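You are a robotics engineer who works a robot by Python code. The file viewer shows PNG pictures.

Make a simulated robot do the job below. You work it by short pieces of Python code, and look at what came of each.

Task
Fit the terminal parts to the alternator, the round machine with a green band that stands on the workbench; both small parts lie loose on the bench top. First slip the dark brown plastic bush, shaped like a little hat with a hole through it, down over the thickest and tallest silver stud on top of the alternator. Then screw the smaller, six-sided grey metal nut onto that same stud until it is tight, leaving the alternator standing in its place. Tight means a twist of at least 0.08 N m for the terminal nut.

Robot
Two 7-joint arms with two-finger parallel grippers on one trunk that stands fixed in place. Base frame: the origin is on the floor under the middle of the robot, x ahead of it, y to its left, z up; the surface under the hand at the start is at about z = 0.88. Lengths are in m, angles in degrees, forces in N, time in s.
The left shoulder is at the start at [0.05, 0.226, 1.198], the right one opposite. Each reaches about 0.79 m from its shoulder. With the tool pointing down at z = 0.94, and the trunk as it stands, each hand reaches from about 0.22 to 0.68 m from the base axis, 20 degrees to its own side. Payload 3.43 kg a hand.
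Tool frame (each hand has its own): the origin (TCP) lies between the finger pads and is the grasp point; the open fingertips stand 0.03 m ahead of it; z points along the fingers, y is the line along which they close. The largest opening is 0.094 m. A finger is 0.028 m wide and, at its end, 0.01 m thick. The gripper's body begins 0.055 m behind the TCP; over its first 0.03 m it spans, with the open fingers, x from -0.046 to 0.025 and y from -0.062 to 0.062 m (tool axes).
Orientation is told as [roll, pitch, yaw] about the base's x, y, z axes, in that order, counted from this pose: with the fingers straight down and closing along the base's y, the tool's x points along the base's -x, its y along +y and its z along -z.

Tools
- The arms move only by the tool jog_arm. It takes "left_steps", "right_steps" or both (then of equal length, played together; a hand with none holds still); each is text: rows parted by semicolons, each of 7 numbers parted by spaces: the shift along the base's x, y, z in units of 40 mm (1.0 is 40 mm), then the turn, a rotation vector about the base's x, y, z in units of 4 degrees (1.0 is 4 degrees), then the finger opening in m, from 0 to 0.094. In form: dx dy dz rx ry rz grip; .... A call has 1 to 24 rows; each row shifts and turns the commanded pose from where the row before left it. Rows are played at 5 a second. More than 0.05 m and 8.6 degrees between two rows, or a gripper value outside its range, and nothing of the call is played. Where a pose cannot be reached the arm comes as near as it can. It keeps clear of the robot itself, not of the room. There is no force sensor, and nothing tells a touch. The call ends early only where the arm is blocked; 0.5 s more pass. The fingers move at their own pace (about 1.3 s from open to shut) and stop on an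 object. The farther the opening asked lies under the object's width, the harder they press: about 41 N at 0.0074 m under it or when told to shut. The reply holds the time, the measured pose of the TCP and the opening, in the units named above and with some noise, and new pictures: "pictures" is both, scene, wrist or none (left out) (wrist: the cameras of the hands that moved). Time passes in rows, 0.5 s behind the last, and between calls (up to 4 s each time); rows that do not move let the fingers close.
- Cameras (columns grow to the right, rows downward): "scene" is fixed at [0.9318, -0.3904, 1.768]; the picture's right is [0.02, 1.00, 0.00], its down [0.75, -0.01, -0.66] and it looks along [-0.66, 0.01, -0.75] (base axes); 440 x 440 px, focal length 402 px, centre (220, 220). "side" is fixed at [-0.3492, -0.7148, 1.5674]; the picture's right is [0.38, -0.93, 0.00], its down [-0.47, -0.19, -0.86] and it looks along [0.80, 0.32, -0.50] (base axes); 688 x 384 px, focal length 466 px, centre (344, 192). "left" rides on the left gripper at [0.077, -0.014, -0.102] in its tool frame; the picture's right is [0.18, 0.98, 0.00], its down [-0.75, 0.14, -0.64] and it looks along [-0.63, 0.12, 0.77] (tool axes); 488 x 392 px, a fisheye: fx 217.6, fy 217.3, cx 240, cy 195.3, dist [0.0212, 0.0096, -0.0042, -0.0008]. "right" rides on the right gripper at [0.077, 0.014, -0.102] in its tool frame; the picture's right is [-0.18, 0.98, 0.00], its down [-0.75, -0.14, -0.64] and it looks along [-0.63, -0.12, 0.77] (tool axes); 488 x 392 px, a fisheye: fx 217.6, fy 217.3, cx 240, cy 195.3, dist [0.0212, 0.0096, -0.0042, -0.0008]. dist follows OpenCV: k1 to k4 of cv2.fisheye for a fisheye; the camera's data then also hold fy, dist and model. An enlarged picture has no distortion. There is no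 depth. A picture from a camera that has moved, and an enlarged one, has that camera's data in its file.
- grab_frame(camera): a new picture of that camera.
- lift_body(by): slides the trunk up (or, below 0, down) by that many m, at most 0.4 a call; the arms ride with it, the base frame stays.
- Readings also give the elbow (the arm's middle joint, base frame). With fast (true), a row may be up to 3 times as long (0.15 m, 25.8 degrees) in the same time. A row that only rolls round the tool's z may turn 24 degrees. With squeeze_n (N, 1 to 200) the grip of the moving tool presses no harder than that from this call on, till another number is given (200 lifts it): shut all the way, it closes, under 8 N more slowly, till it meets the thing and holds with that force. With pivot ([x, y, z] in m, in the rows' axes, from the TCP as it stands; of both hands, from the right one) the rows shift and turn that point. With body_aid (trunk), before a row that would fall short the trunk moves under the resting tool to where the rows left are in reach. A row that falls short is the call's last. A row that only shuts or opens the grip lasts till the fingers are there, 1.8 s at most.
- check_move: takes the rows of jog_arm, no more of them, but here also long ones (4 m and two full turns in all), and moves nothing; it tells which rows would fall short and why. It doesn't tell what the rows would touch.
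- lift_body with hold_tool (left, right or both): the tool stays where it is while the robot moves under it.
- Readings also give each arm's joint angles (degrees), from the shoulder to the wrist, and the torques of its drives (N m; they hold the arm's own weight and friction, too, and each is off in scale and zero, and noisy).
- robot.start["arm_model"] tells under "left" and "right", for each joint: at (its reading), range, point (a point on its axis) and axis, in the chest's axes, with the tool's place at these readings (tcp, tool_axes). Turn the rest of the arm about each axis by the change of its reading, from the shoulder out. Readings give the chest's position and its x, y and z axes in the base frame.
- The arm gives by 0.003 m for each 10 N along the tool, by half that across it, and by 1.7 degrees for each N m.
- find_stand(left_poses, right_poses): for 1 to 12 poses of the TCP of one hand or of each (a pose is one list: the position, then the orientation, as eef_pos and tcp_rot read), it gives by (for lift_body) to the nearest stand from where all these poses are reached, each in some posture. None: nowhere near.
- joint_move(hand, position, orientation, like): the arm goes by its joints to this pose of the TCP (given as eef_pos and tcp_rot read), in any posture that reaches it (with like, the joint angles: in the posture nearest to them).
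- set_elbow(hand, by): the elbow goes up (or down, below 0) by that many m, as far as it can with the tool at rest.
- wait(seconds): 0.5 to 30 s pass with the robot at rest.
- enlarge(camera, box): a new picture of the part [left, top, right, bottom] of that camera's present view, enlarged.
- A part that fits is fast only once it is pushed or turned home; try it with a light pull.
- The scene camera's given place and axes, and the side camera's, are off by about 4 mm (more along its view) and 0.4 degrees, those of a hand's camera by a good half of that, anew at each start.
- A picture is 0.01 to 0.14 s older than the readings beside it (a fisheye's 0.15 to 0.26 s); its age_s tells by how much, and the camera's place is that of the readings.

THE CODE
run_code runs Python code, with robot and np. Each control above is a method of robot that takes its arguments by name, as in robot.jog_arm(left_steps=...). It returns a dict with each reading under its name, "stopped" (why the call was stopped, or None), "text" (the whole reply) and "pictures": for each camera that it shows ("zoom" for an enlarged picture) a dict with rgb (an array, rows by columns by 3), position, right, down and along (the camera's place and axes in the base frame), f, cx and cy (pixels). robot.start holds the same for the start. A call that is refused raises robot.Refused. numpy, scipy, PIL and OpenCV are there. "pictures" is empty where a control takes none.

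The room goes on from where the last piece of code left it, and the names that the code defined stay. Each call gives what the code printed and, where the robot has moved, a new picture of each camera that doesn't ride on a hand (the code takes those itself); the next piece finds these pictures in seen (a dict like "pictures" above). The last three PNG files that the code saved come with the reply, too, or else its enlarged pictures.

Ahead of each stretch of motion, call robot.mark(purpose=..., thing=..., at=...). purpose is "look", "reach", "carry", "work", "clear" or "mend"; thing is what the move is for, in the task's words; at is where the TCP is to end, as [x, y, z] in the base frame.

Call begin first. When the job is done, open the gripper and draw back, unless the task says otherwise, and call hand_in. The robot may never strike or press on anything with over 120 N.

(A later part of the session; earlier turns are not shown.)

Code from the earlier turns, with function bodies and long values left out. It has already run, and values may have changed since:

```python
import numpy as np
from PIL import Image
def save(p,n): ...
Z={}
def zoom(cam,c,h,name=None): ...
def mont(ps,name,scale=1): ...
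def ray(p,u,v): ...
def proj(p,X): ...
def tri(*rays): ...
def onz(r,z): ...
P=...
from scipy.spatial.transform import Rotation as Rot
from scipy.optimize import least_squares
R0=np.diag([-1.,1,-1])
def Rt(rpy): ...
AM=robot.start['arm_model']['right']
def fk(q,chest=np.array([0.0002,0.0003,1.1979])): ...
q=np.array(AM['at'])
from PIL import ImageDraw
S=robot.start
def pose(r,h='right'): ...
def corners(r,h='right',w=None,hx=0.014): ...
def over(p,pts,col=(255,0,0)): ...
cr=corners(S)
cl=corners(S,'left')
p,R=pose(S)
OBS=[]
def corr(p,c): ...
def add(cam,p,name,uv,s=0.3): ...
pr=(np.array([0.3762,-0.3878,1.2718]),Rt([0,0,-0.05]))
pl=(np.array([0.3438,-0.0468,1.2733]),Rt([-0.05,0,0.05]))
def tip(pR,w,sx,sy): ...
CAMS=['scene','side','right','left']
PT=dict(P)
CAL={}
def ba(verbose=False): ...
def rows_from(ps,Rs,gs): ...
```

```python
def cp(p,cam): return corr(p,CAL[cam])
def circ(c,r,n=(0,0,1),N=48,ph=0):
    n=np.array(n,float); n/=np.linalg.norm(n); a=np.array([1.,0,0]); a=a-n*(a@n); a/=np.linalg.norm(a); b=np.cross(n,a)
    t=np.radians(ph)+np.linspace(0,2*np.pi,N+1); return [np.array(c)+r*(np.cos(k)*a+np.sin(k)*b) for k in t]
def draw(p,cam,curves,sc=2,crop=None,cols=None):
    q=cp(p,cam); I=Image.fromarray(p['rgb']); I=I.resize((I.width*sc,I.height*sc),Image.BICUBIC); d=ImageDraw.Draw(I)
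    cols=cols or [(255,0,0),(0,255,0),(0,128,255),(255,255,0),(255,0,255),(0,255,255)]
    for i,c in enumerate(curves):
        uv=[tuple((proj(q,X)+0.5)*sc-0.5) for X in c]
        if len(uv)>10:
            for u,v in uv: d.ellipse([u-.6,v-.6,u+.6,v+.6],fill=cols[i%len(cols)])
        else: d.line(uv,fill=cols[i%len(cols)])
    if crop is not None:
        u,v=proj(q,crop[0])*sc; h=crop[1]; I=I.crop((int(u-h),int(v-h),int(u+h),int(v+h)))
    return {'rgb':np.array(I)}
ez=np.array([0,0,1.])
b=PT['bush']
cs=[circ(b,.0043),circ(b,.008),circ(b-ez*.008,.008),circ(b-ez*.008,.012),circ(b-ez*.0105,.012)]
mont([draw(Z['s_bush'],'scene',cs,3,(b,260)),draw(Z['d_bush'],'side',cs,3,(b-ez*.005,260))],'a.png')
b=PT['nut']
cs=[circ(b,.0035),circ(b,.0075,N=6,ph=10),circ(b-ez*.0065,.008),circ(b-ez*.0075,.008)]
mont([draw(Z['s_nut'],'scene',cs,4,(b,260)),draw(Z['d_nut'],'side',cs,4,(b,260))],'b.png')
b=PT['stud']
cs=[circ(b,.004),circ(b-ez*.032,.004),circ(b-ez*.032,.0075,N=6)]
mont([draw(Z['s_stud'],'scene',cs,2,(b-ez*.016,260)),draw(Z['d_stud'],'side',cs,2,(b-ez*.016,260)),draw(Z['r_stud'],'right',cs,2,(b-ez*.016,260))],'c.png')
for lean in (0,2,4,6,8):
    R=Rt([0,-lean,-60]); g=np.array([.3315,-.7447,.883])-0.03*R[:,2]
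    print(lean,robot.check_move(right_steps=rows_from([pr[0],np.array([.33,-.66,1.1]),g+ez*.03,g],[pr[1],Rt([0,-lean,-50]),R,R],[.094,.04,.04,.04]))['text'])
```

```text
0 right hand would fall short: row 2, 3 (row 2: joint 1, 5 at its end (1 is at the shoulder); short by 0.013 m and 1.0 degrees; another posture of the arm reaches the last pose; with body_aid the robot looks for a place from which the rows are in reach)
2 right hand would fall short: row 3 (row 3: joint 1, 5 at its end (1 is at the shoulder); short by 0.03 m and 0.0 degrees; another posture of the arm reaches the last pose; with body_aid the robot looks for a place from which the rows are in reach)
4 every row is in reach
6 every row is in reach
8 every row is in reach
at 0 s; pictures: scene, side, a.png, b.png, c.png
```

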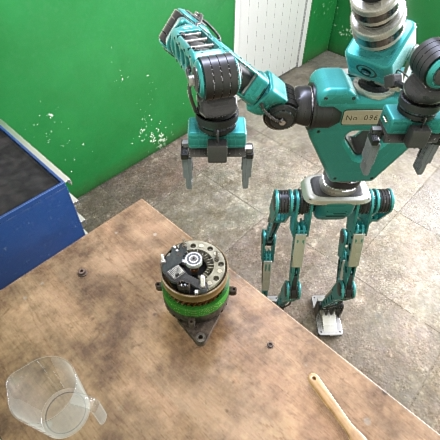

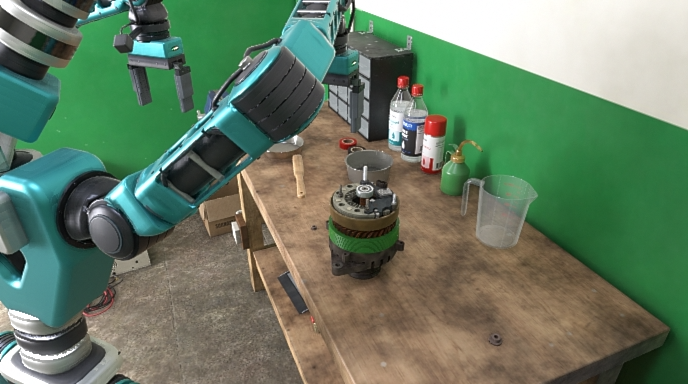

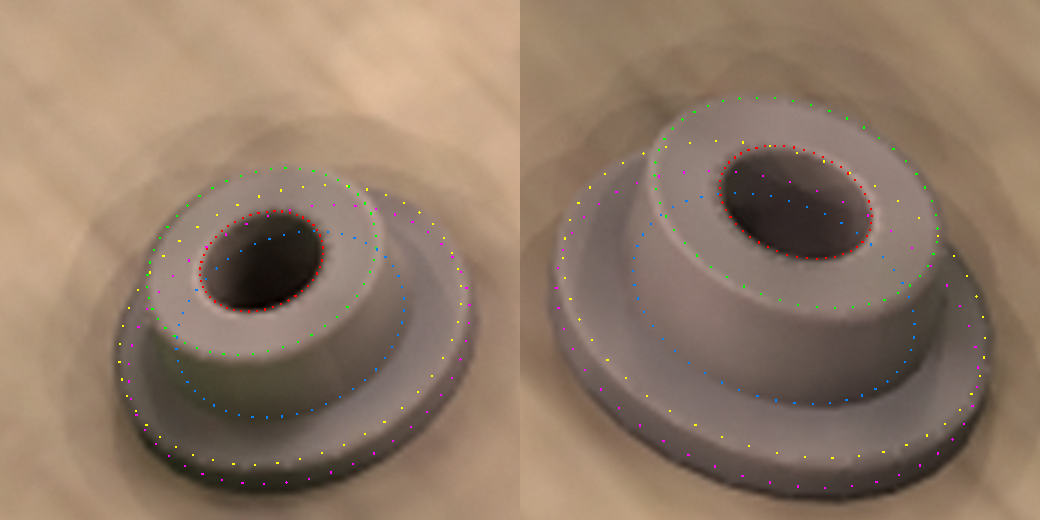

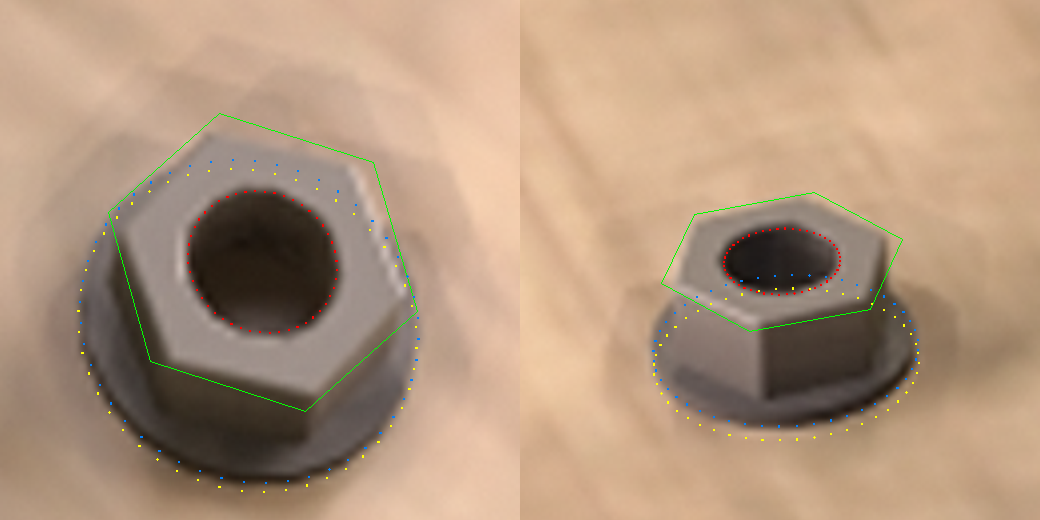

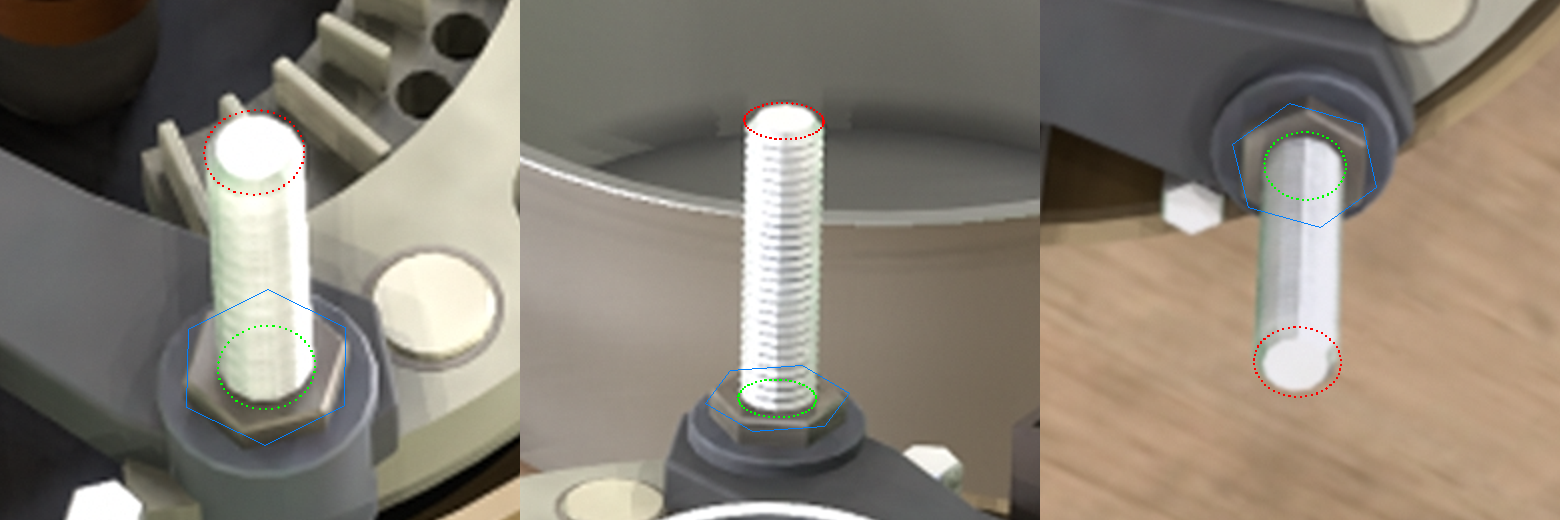

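```python
from scipy.spatial.transform import Slerp
from math import comb
CMD={'p':np.array([0.3761,-0.3878,1.2719]),'R':Rt([0,0,0]),'g':0.094}
LOG=[]
def ease(t): return (1-np.cos(np.pi*t))/2*0.7+0.3*t
def plan(ctrl,R1=None,g1=None,n=10,rfrac=(0,1),gfrac=(0,1),start=None,e=ease):
    s=start or CMD
    C=[s['p']]+[np.array(c,float) for c in ctrl]; R1=s['R'] if R1 is None else R1; g1=s['g'] if g1 is None else g1
    m=len(C)-1; T=np.linspace(0,1,400)
    B=sum(comb(m,k)*((T**k)*(1-T)**(m-k))[:,None]*C[k] for k in range(m+1))
    L=np.r_[0,np.cumsum(np.linalg.norm(np.diff(B,axis=0),axis=1)+1e-12)]; L/=L[-1]
    sl=Slerp([0,1],Rot.from_matrix([s['R'],R1])); out=[]
    for i in range(1,n+1):
        t=i/n; u=e(t)
        p=np.array([np.interp(u,L,B[:,k]) for k in range(3)])
        a=ease(np.clip((t-rfrac[0])/(rfrac[1]-rfrac[0]),0,1)); b=np.clip((t-gfrac[0])/(gfrac[1]-gfrac[0]),0,1)
        out.append({'p':p,'R':sl(min(a,1)).as_matrix(),'g':s['g']+(g1-s['g'])*b})
    return out
def text(path):
    w=[CMD]+path; return rows_from([k['p'] for k in w],[k['R'] for k in w],[k['g'] for k in w])
def show(r):
    print('t',r['t'],'stopped',r['stopped'],'pos',r['right_eef_pos'],'rot',r['right_tcp_rot'],'w',r['right_width'],'\n q',r['right_joint angles'],'tq',r['right_joint torques'],'chest',r['chest position'][2],'| cmd',CMD['p'])
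def go(path,quiet=False,**kw):
    global LAST
    r=robot.jog_arm(right_steps=text(path),pictures=kw.pop('pictures','none'),**kw)
    CMD.update(path[-1]); LAST=r; LOG.append((dict(CMD),r))
    if not quiet or r['stopped']: show(r)
    if r['stopped']: print(r['text'])
    return r
def chk(path):
    w=[CMD]+path
    print('max step',max(np.linalg.norm(w[i+1]['p']-w[i]['p']) for i in range(len(path))),'max turn',max(np.degrees(Rot.from_matrix(w[i+1]['R']@w[i]['R'].T).magnitude()) for i in range(len(path))))
    t=robot.check_move(right_steps=text(path))['text']; print(t); return 'every row' in t
Rb=Rt([0,-8,-60]); tipb=np.array([0.3315,-0.7447,0.8837]); gb=tipb-0.03*Rb[:,2]
hov=gb+ez*0.025
path=plan([[0.35,-0.62,1.27],[hov[0],hov[1],1.12],hov],Rb,0.036,n=20,rfrac=(0,0.8),gfrac=(0.2,0.8))
print(np.array([k['p'] for k in path]))
if chk(path):
    robot.mark(purpose='reach',thing='dark brown plastic bush',at=gb.tolist())
    r=go(path)
    W=robot.grab_frame(camera='right')['pictures']['right']; save(W,'w.png')
```

```text
[[ 0.3749 -0.3983  1.2717]
 [ 0.3732 -0.4135  1.2711]
 [ 0.3709 -0.4331  1.2695]
 [ 0.3681 -0.4567  1.2666]
 [ 0.3649 -0.4839  1.2616]
 [ 0.3612 -0.5138  1.2539]
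 [ 0.3572 -0.5456  1.2427]
 [ 0.353  -0.578   1.2275]
 [ 0.3488 -0.6098  1.2079]
 [ 0.3447 -0.6395  1.1841]
 [ 0.3409 -0.6659  1.1568]
 [ 0.3376 -0.6883  1.1268]
 [ 0.335  -0.7061  1.0955]
 [ 0.3329 -0.7194  1.0644]
 [ 0.3314 -0.7288  1.0348]
 [ 0.3304 -0.7349  1.0077]
 [ 0.3298 -0.7385  0.9839]
 [ 0.3296 -0.7403  0.9643]
 [ 0.3294 -0.7409  0.949 ]
 [ 0.3294 -0.7411  0.9384]]
max step 0.03826213910851761 max turn 5.263822588621915
every row is in reach
t 4.5 stopped None pos [0.3284, -0.7409, 0.9377] rot [0.1, -8.0, -60.2] w 0.0361 
 q [-54.7, 102.9, 15.9, 47.0, 121.5, -60.5, 19.4] tq [7.37, 8.05, 3.19, -3.23, -0.04, 0.02, 0.06] chest 1.1981 | cmd [ 0.3294 -0.7411  0.9384]
at 4 s; pictures: scene, side, w.png
```

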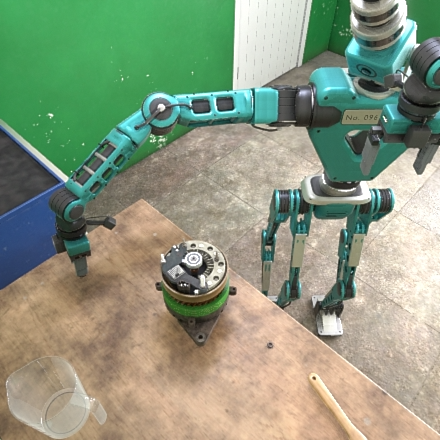

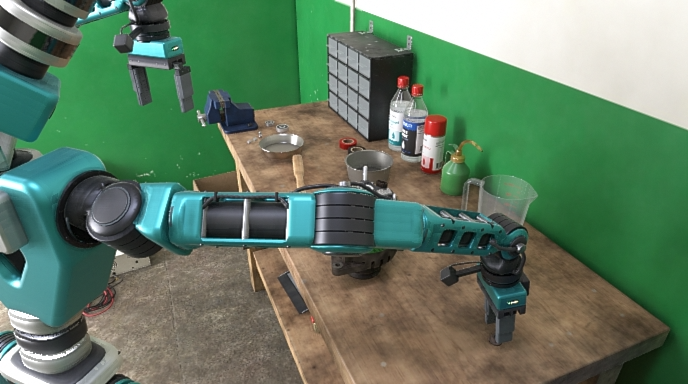

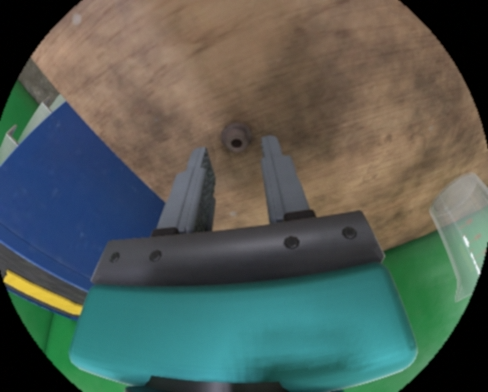

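```python
# tool pose from the hand camera's data
p0,Rr0=np.array([0.3761,-0.3878,1.2719]),Rt([0,0,0])
def Bm(p):
    B=np.array([p['right'],p['down'],p['along']]).T; U,_,Vt=np.linalg.svd(B); return U@Vt
MR=Rr0.T@Bm(Z['r0']); Mp=Rr0.T@(Z['r0']['position']-p0); print(Mp)
def toolpose(p):
    R=Bm(p)@MR.T; return np.array(p['position'])-R@Mp,R
def rpy(R): return Rot.from_matrix(R@R0.T).as_euler('xyz',degrees=True)
def zoomat(cam,X,h):
    p=robot.grab_frame(camera=cam)['pictures'][cam]; c=proj(cp(p,cam),X)
    return zoom(cam,[int(round(c[0])),int(round(c[1]))],h)
def tipcurves(pR,w):
    g=CAL['g']; out=[]
    for sy in(-1,1):
        out.append([pR[0]+pR[1]@np.array([sx*g[0],sy*(w/2+g[1]),z]) for sx,z in ((-1,0.02),(-1,g[2]),(1,g[2]),(1,0.02))])
    return out
def bushc(b,n=ez): return [circ(b,.0044,n),circ(b,.0085,n),circ(b-n*.008,.0125,n),circ(b-n*.011,.0125,n)]
A=zoomat('right',PT['bush']+ez*.008,42); tp=toolpose(A); print(tp[0],rpy(tp[1]))
Bs=zoomat('scene',PT['bush']+ez*.01,20); Bd=zoomat('side',PT['bush']+ez*.01,20)
cs=bushc(PT['bush'])+tipcurves(tp,0.036)
mont([draw(A,'right',cs,2)],'a.png'); mont([draw(Bs,'scene',cs,2),draw(Bd,'side',cs,2,(PT['bush']+ez*.01,380))],'b.png')
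print(proj(cp(A,'right'),PT['bush']))
```

```text
[ 0.0757  0.0144 -0.1018]
[ 0.327  -0.7404  0.9384] [ -0.0904  -7.8866 -60.1519]
[239.7682 220.2476]
at 4 s; pictures: a.png, b.png
```

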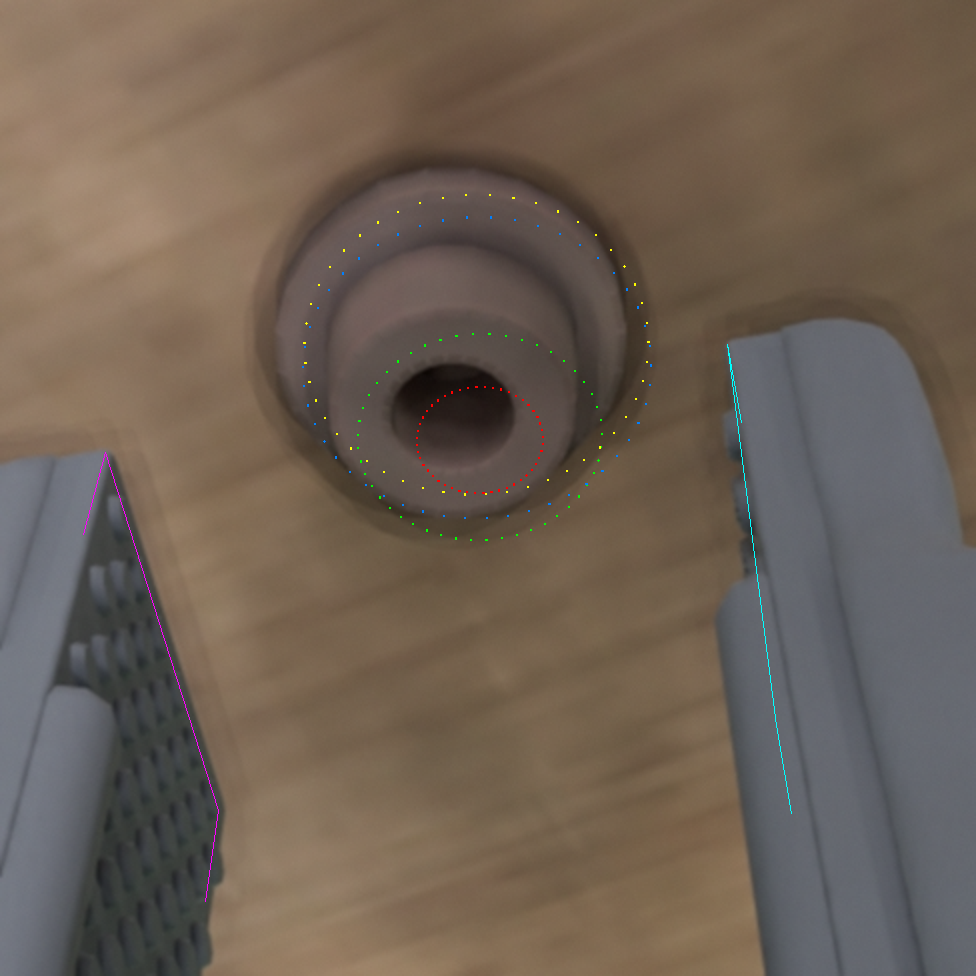

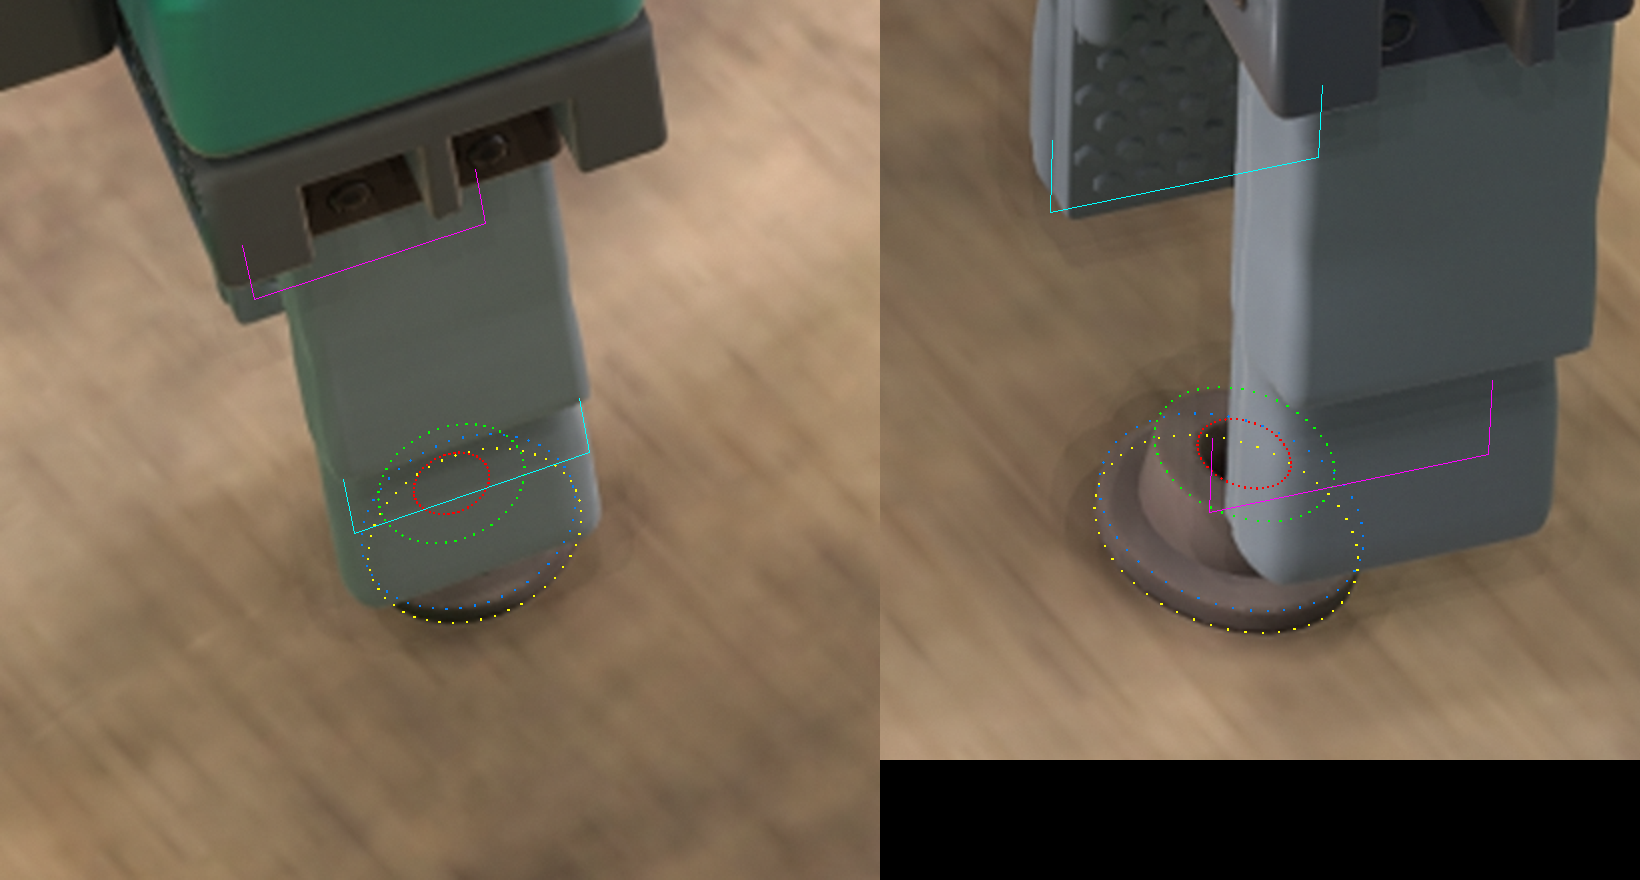

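```python
def at(p,pR):
    q=dict(p); q['position']=pR[0]+pR[1]@Mp; B=pR[1]@MR; q['right'],q['down'],q['along']=B.T; return q
for i in range(3):
    g=robot.grab_frame(camera='right'); print(g['pictures']['right']['position'],g.get('right_eef_pos'))
cpz=(CMD['p'].copy(),CMD['R'].copy())
print(fk(LAST['right_joint angles'])[0])
A2=at(A,cpz)
cs=bushc(PT['bush'])+tipcurves(cpz,0.036)
mont([draw(A2,'right',cs,2)],'a.png'); mont([draw(Bs,'scene',cs,2),draw(Bd,'side',cs,2,(PT['bush']+ez*.01,380))],'b.png')
print(onz(ray(cp(A2,'right'),453/2,415/2),PT['bush'][2]))
```

```text
[ 0.2954 -0.656   1.0288] None
[ 0.2954 -0.656   1.0288] None
[ 0.2954 -0.656   1.0288] None
[ 0.3291 -0.7407  0.9371]
[ 0.3315 -0.7441  0.8897]
at 4 s; pictures: a.png, b.png
```

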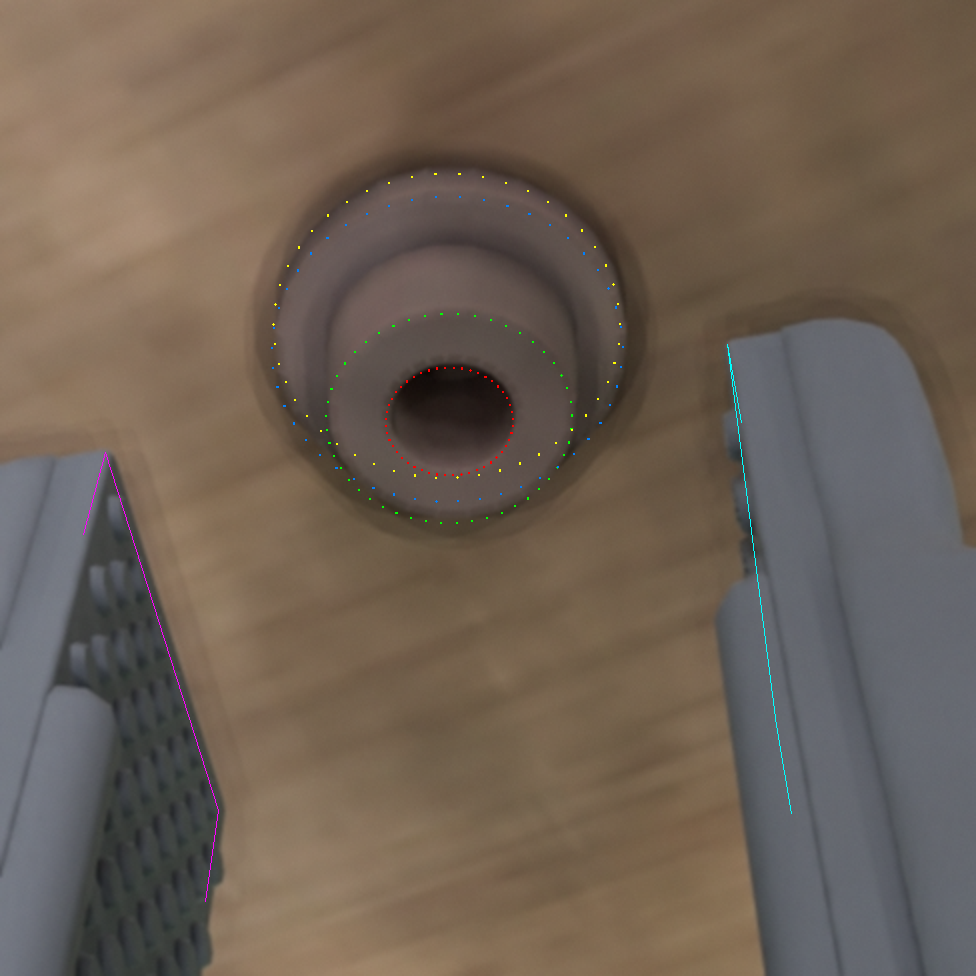

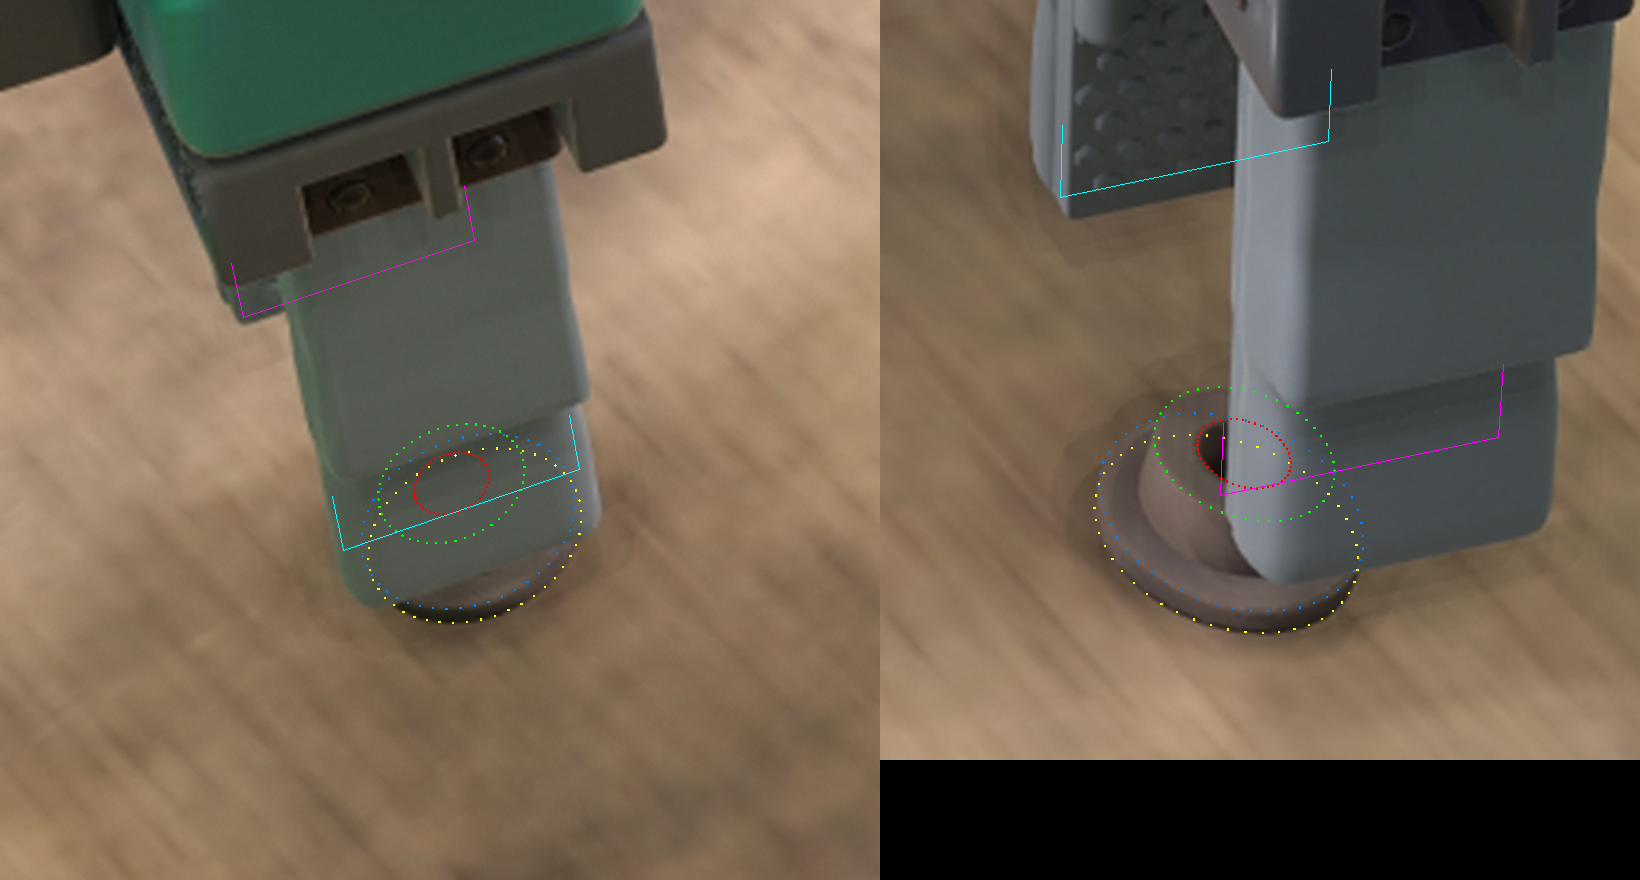

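```python
g=CAL['g']
c1=cpz[0]+cpz[1]@np.array([-g[0],-(0.018+g[1]),g[2]]); c2=cpz[0]+cpz[1]@np.array([g[0],(0.018+g[1]),g[2]])
qs,qd,qa=cp(Bs,'scene'),cp(Bd,'side'),cp(A2,'right')
u1=proj(qs,c1)+np.array([-1,7])/2; u2=proj(qd,c2)+np.array([9,21])/2
print(proj(qs,c1)*2)
def f(d):
    return np.r_[(proj(qs,c1+d/1000)-u1)/1.5,(proj(qd,c2+d/1000)-u2)/1.5,(proj(qa,PT['bush']-d/1000)-np.array([453,415])/2)/1.5]
s=least_squares(f,np.zeros(3)); print(s.x,s.fun)
```

```text
[242.681 316.791]
[-0.0099 -1.2915 -1.6403] [-2.0411  0.3619  0.6243 -1.7564  0.8627  1.9488]
at 4 s; pictures: none, as the robot has not moved
```

```python
bt=onz(ray(qa,453/2,415/2),PT['bush'][2]+0.0014); print(bt)
tipb=bt-ez*0.006; gb=tipb-0.03*Rb[:,2]
path=plan([gb],n=5,g1=0.030)
path+=[dict(path[-1])]
path+=[dict(path[-1],g=0.0)]
path+=[dict(path[-1])]
if chk(path):
    robot.mark(purpose='reach',thing='dark brown plastic bush',at=gb.tolist())
    r=go(path,squeeze_n=20)
    cpz=(CMD['p'].copy(),CMD['R'].copy())
    A=at(zoomat('right',bt,36),cpz); Bd=zoomat('side',PT['bush'],20); Bs=zoomat('scene',PT['bush'],20)
    cs=bushc(bt)+tipcurves(cpz,r['right_width'])
    mont([draw(A,'right',cs,2)],'a.png'); mont([draw(Bs,'scene',[],2),draw(Bd,'side',[],2,(PT['bush'],380))],'b.png')
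```

```text
[ 0.3312 -0.7432  0.8911]
max step 0.0065330363028468065 max turn 7.516617024578603e-15
every row is in reach
t 7.1 stopped None pos [0.3297, -0.7395, 0.9138] rot [0.1, -8.0, -60.2] w 0.0148 
 q [-63.2, 104.1, 18.5, 45.7, 126.7, -56.9, 17.9] tq [7.55, 6.2, 3.03, -3.67, 0.05, 0.05, 0.01] chest 1.1981 | cmd [ 0.3291 -0.7396  0.9148]
at 7 s; pictures: scene, side, a.png, b.png
```

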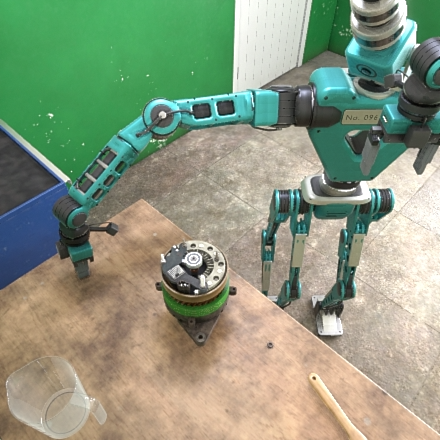

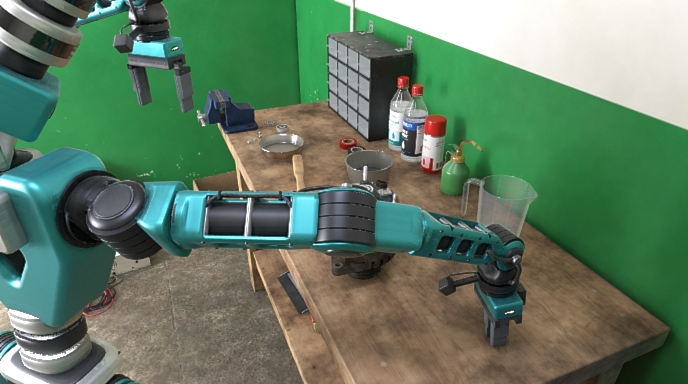

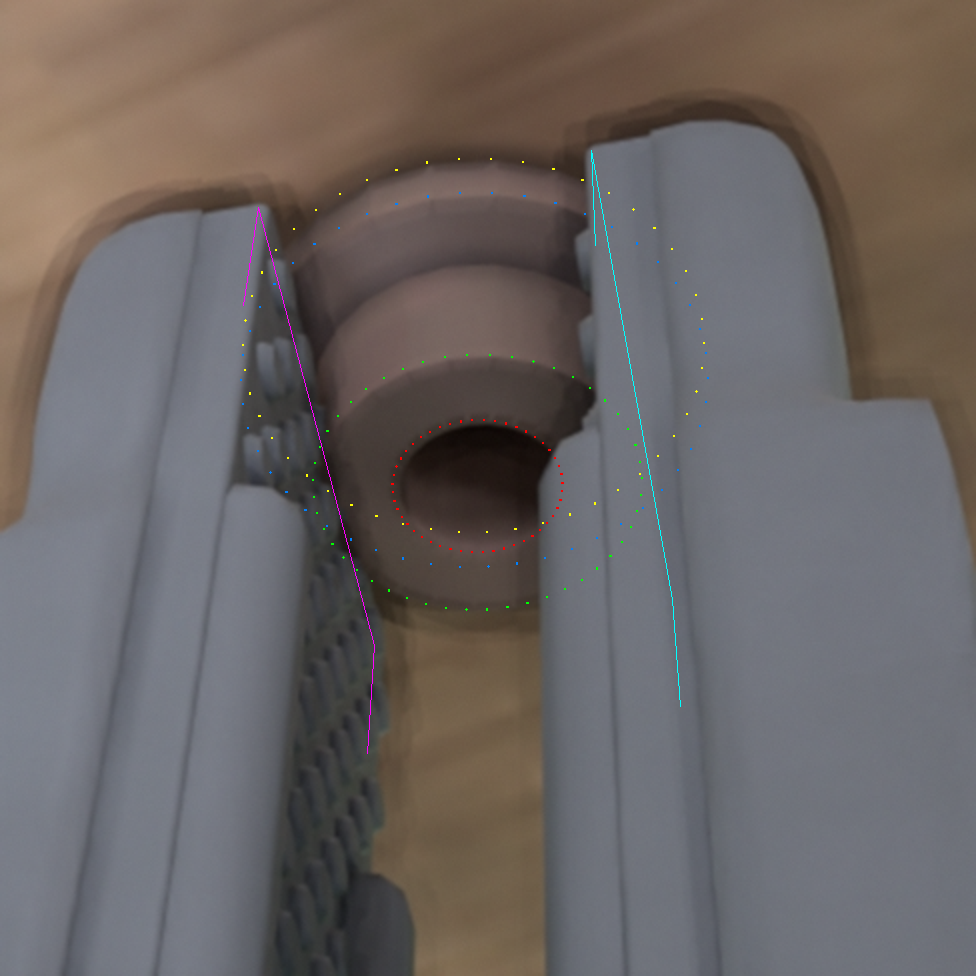

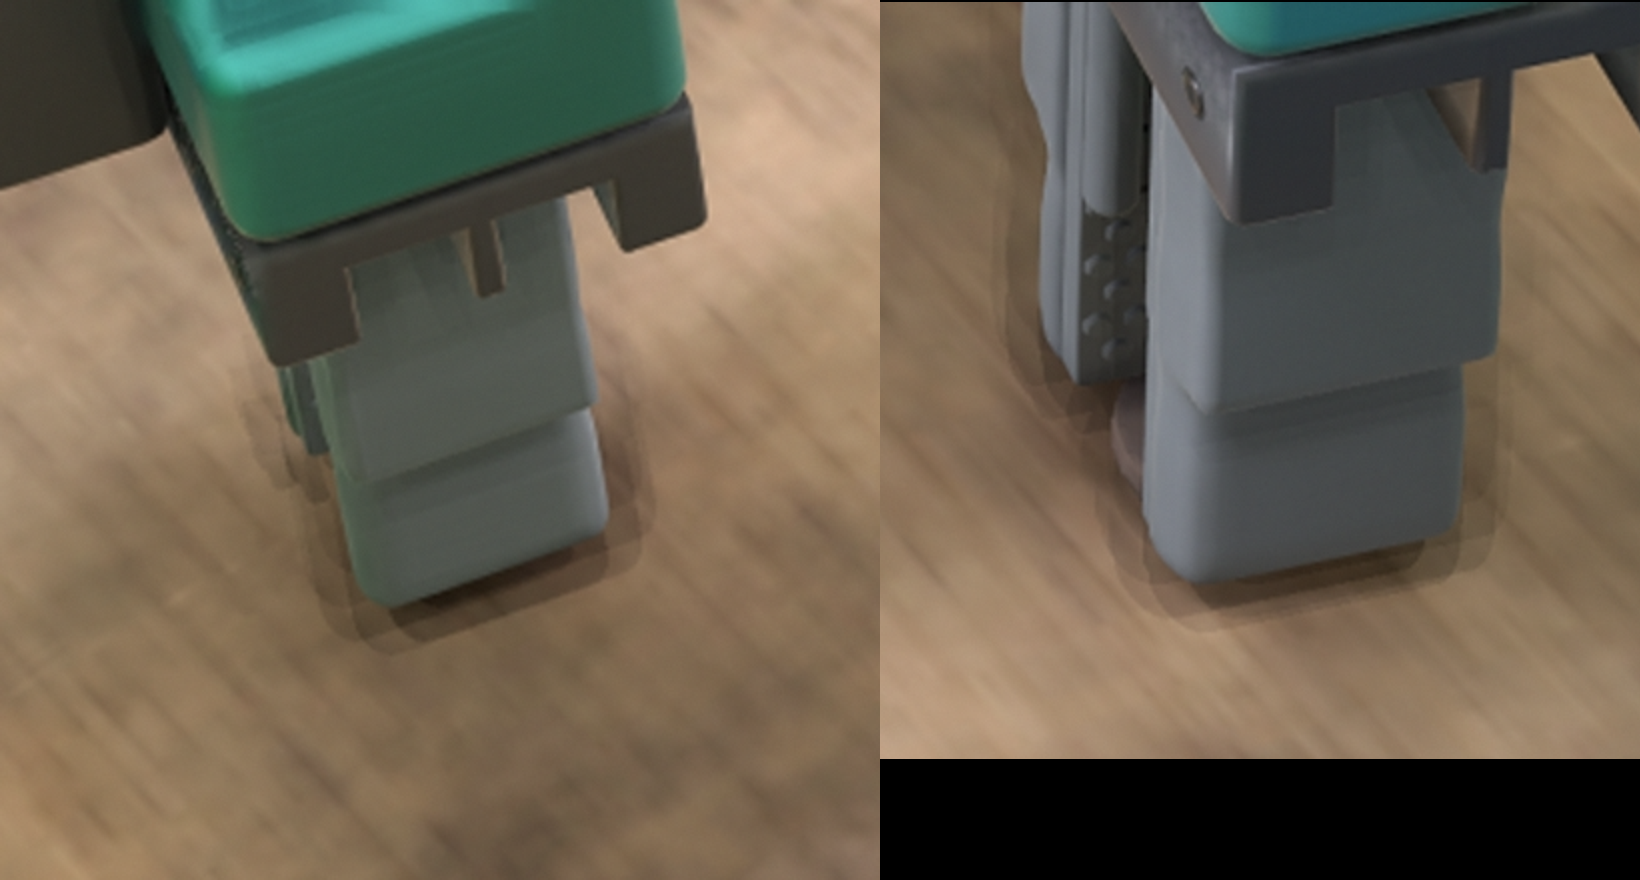

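```python
print('jug',tri(ray(cp(S['pictures']['scene'],'scene'),43,392),ray(cp(S['pictures']['side'],'side'),507,186)))
bush_t=Rb.T@(bt-gb); bush_n=Rb.T@ez   # top centre and axis in the tool frame
Rs=Rt([0,-8,10])
def tcp_for(X,R,off): return np.array(X)-R@off
stud=PT['stud'].copy()
hov=tcp_for(stud+ez*(0.022+0.011),Rs,bush_t); print(hov)
path=plan([[gb[0],gb[1]+0.005,1.12],[0.36,-0.66,1.25],[hov[0],hov[1]-0.03,1.24],hov],Rs,n=20,rfrac=(0.12,0.95))
print(np.array([k['p'] for k in path]))
if chk(path):
    robot.mark(purpose='carry',thing='dark brown plastic bush',at=tcp_for(stud-ez*0.020,Rs,bush_t).tolist())
    r=go(path)
    cpz=(CMD['p'].copy(),CMD['R'].copy())
    bt=cpz[0]+cpz[1]@bush_t
    def studc(b): return [circ(b,.0032),circ(b-ez*.0315,.004)]
    A=at(zoomat('right',stud+ez*.008,50),cpz); Bd=zoomat('side',stud+ez*.005,22); Bs=zoomat('scene',stud+ez*.005,22)
    cs=bushc(bt)+tipcurves(cpz,r['right_width'])+studc(stud)
    mont([draw(A,'right',cs,2)],'a.png'); mont([draw(Bs,'scene',cs,2),draw(Bd,'side',cs,2,(stud+ez*.005,380))],'b.png')
```

```text
jug (array([ 0.6829, -0.7073,  1.022 ]), [np.float64(0.0014057919742605735), np.float64(0.0014057919742605529)])
[ 0.4924 -0.4192  1.1635]
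[[ 0.3291 -0.7393  0.9257]
 [ 0.3293 -0.7385  0.9415]
 [ 0.3298 -0.7369  0.9618]
 [ 0.3309 -0.734   0.9863]
 [ 0.3329 -0.7292  1.0145]
 [ 0.3363 -0.7216  1.0455]
 [ 0.3417 -0.7102  1.0782]
 [ 0.3498 -0.6942  1.1107]
 [ 0.3608 -0.673   1.1412]
 [ 0.3747 -0.6471  1.1673]
 [ 0.3909 -0.6174  1.1878]
 [ 0.4082 -0.5859  1.2019]
 [ 0.4258 -0.5542  1.2099]
 [ 0.4426 -0.5236  1.2126]
 [ 0.4579 -0.4954  1.2105]
 [ 0.4709 -0.4706  1.2046]
 [ 0.4811 -0.45    1.1957]
 [ 0.488  -0.4344  1.1846]
 [ 0.4915 -0.4243  1.1731]
 [ 0.4924 -0.4192  1.1635]]
max step 0.03942981365005 max turn 5.891515651965901
every row is in reach
t 11.6 stopped None pos [0.4903, -0.4191, 1.1633] rot [0.0, -8.0, 9.9] w 0.0148 
 q [-32.8, 128.8, 29.8, 79.7, 123.1, -79.3, -0.4] tq [11.31, 6.99, 5.12, -3.43, 0.19, -0.02, 0.06] chest 1.1979 | cmd [ 0.4924 -0.4192  1.1635]
at 12 s; pictures: scene, side, a.png, b.png
```

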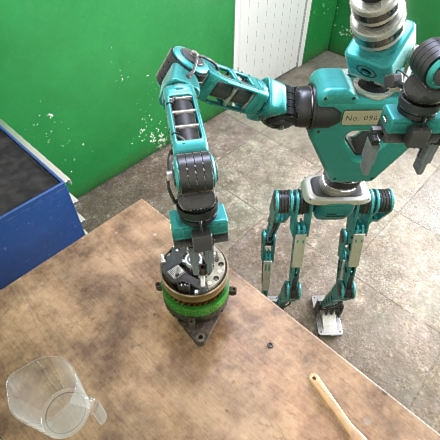

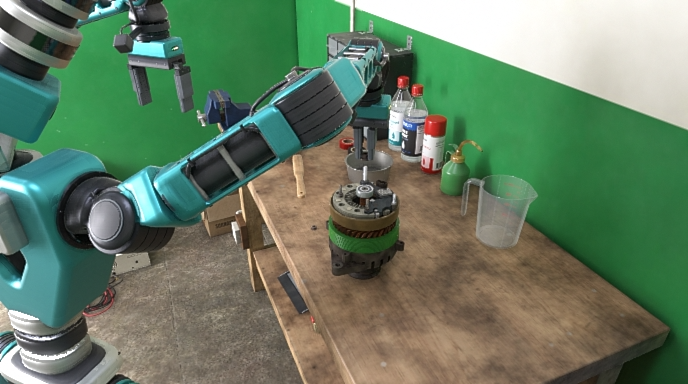

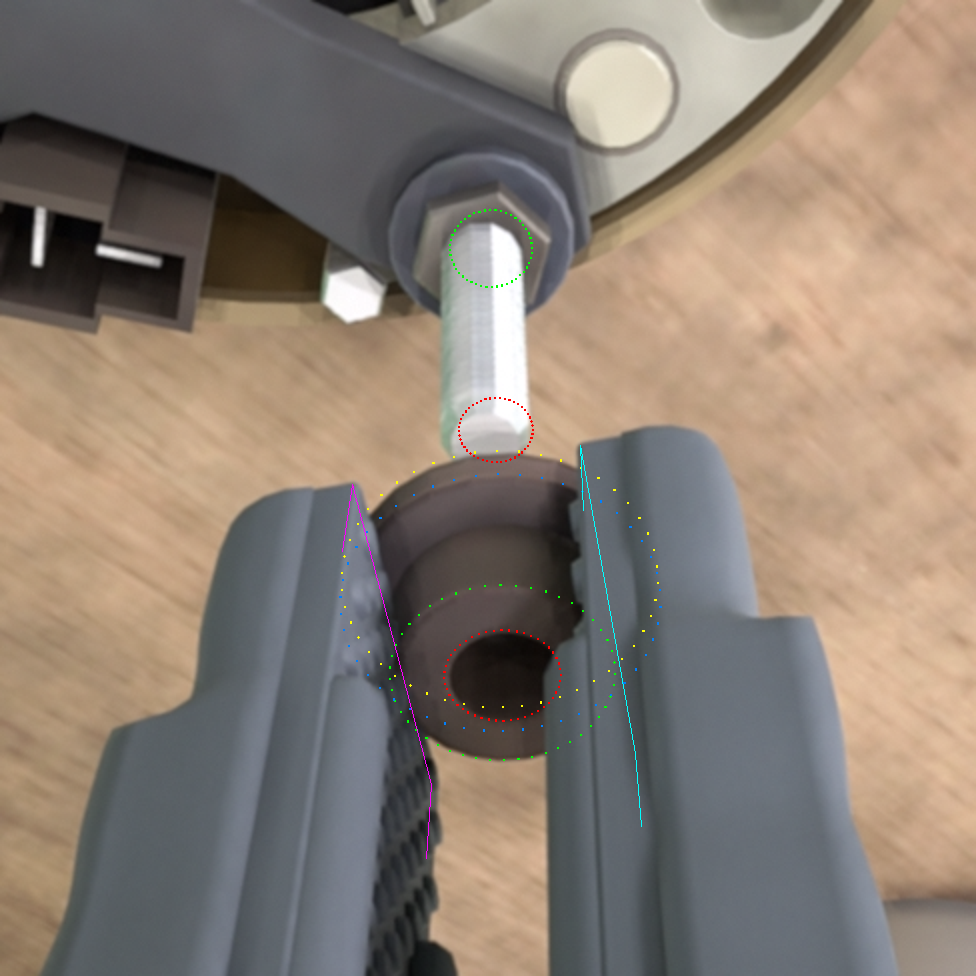

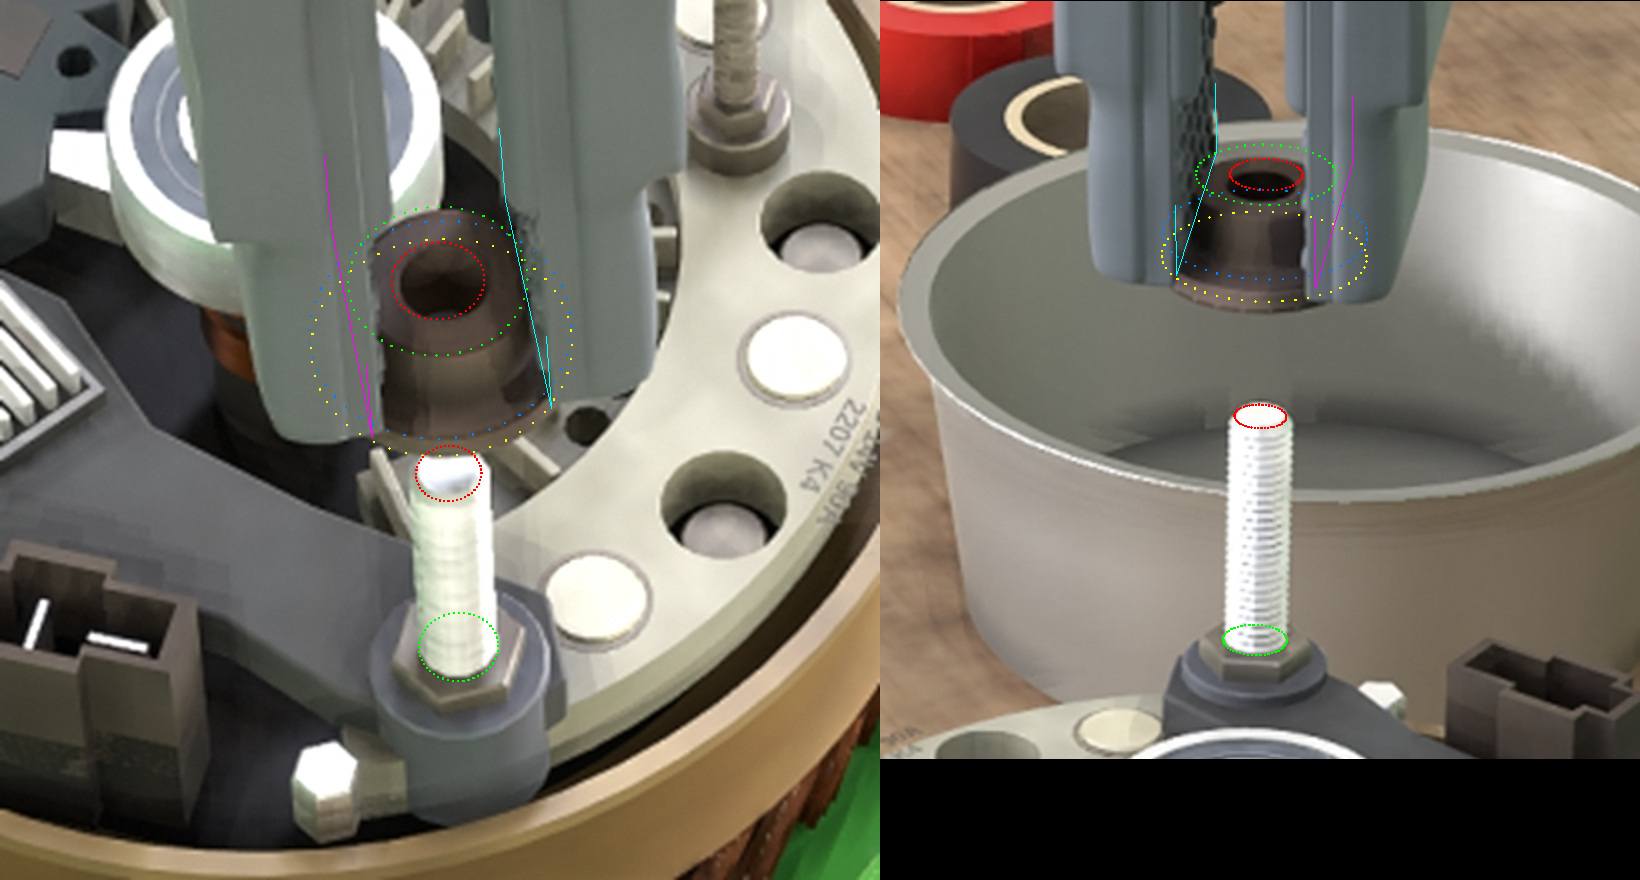

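```python
Bs=zoomat('scene',stud+ez*.015,14); Bd=zoomat('side',stud+ez*.015,14); A=at(zoomat('right',stud+ez*.018,30),cpz)
def shift(p,cam,X,duv): return ray(cp(p,cam),*(proj(cp(p,cam),X)+np.array(duv)))
Bs0,Bd0=zoomat('scene',stud+ez*.005,22),zoomat('side',stud+ez*.005,22)
b1,e=tri(shift(Bs0,'scene',bt,(1.5,0.5)),shift(Bd0,'side',bt,(-2,4.5))); print(b1,b1-bt,e)
def gam(p,g=0.6):
    q=dict(p); q['rgb']=(255*(p['rgb']/255.)**g).astype(np.uint8); return q
cs=bushc(b1)+studc(stud)+[circ(stud-ez*.001,.004)]
mont([draw(gam(Bs,.75),'scene',cs,2),draw(gam(Bd,.75),'side',cs,2,(stud+ez*.015,380))],'a.png')
mont([draw(gam(A,.8),'right',bushc(bt)+studc(stud),2)],'b.png')
```

```text
[ 0.4959 -0.4182  1.1388] [-0.0006  0.0003 -0.001 ] [np.float64(1.98176798345893e-05), np.float64(1.9817679834659155e-05)]
at 12 s; pictures: a.png, b.png
```

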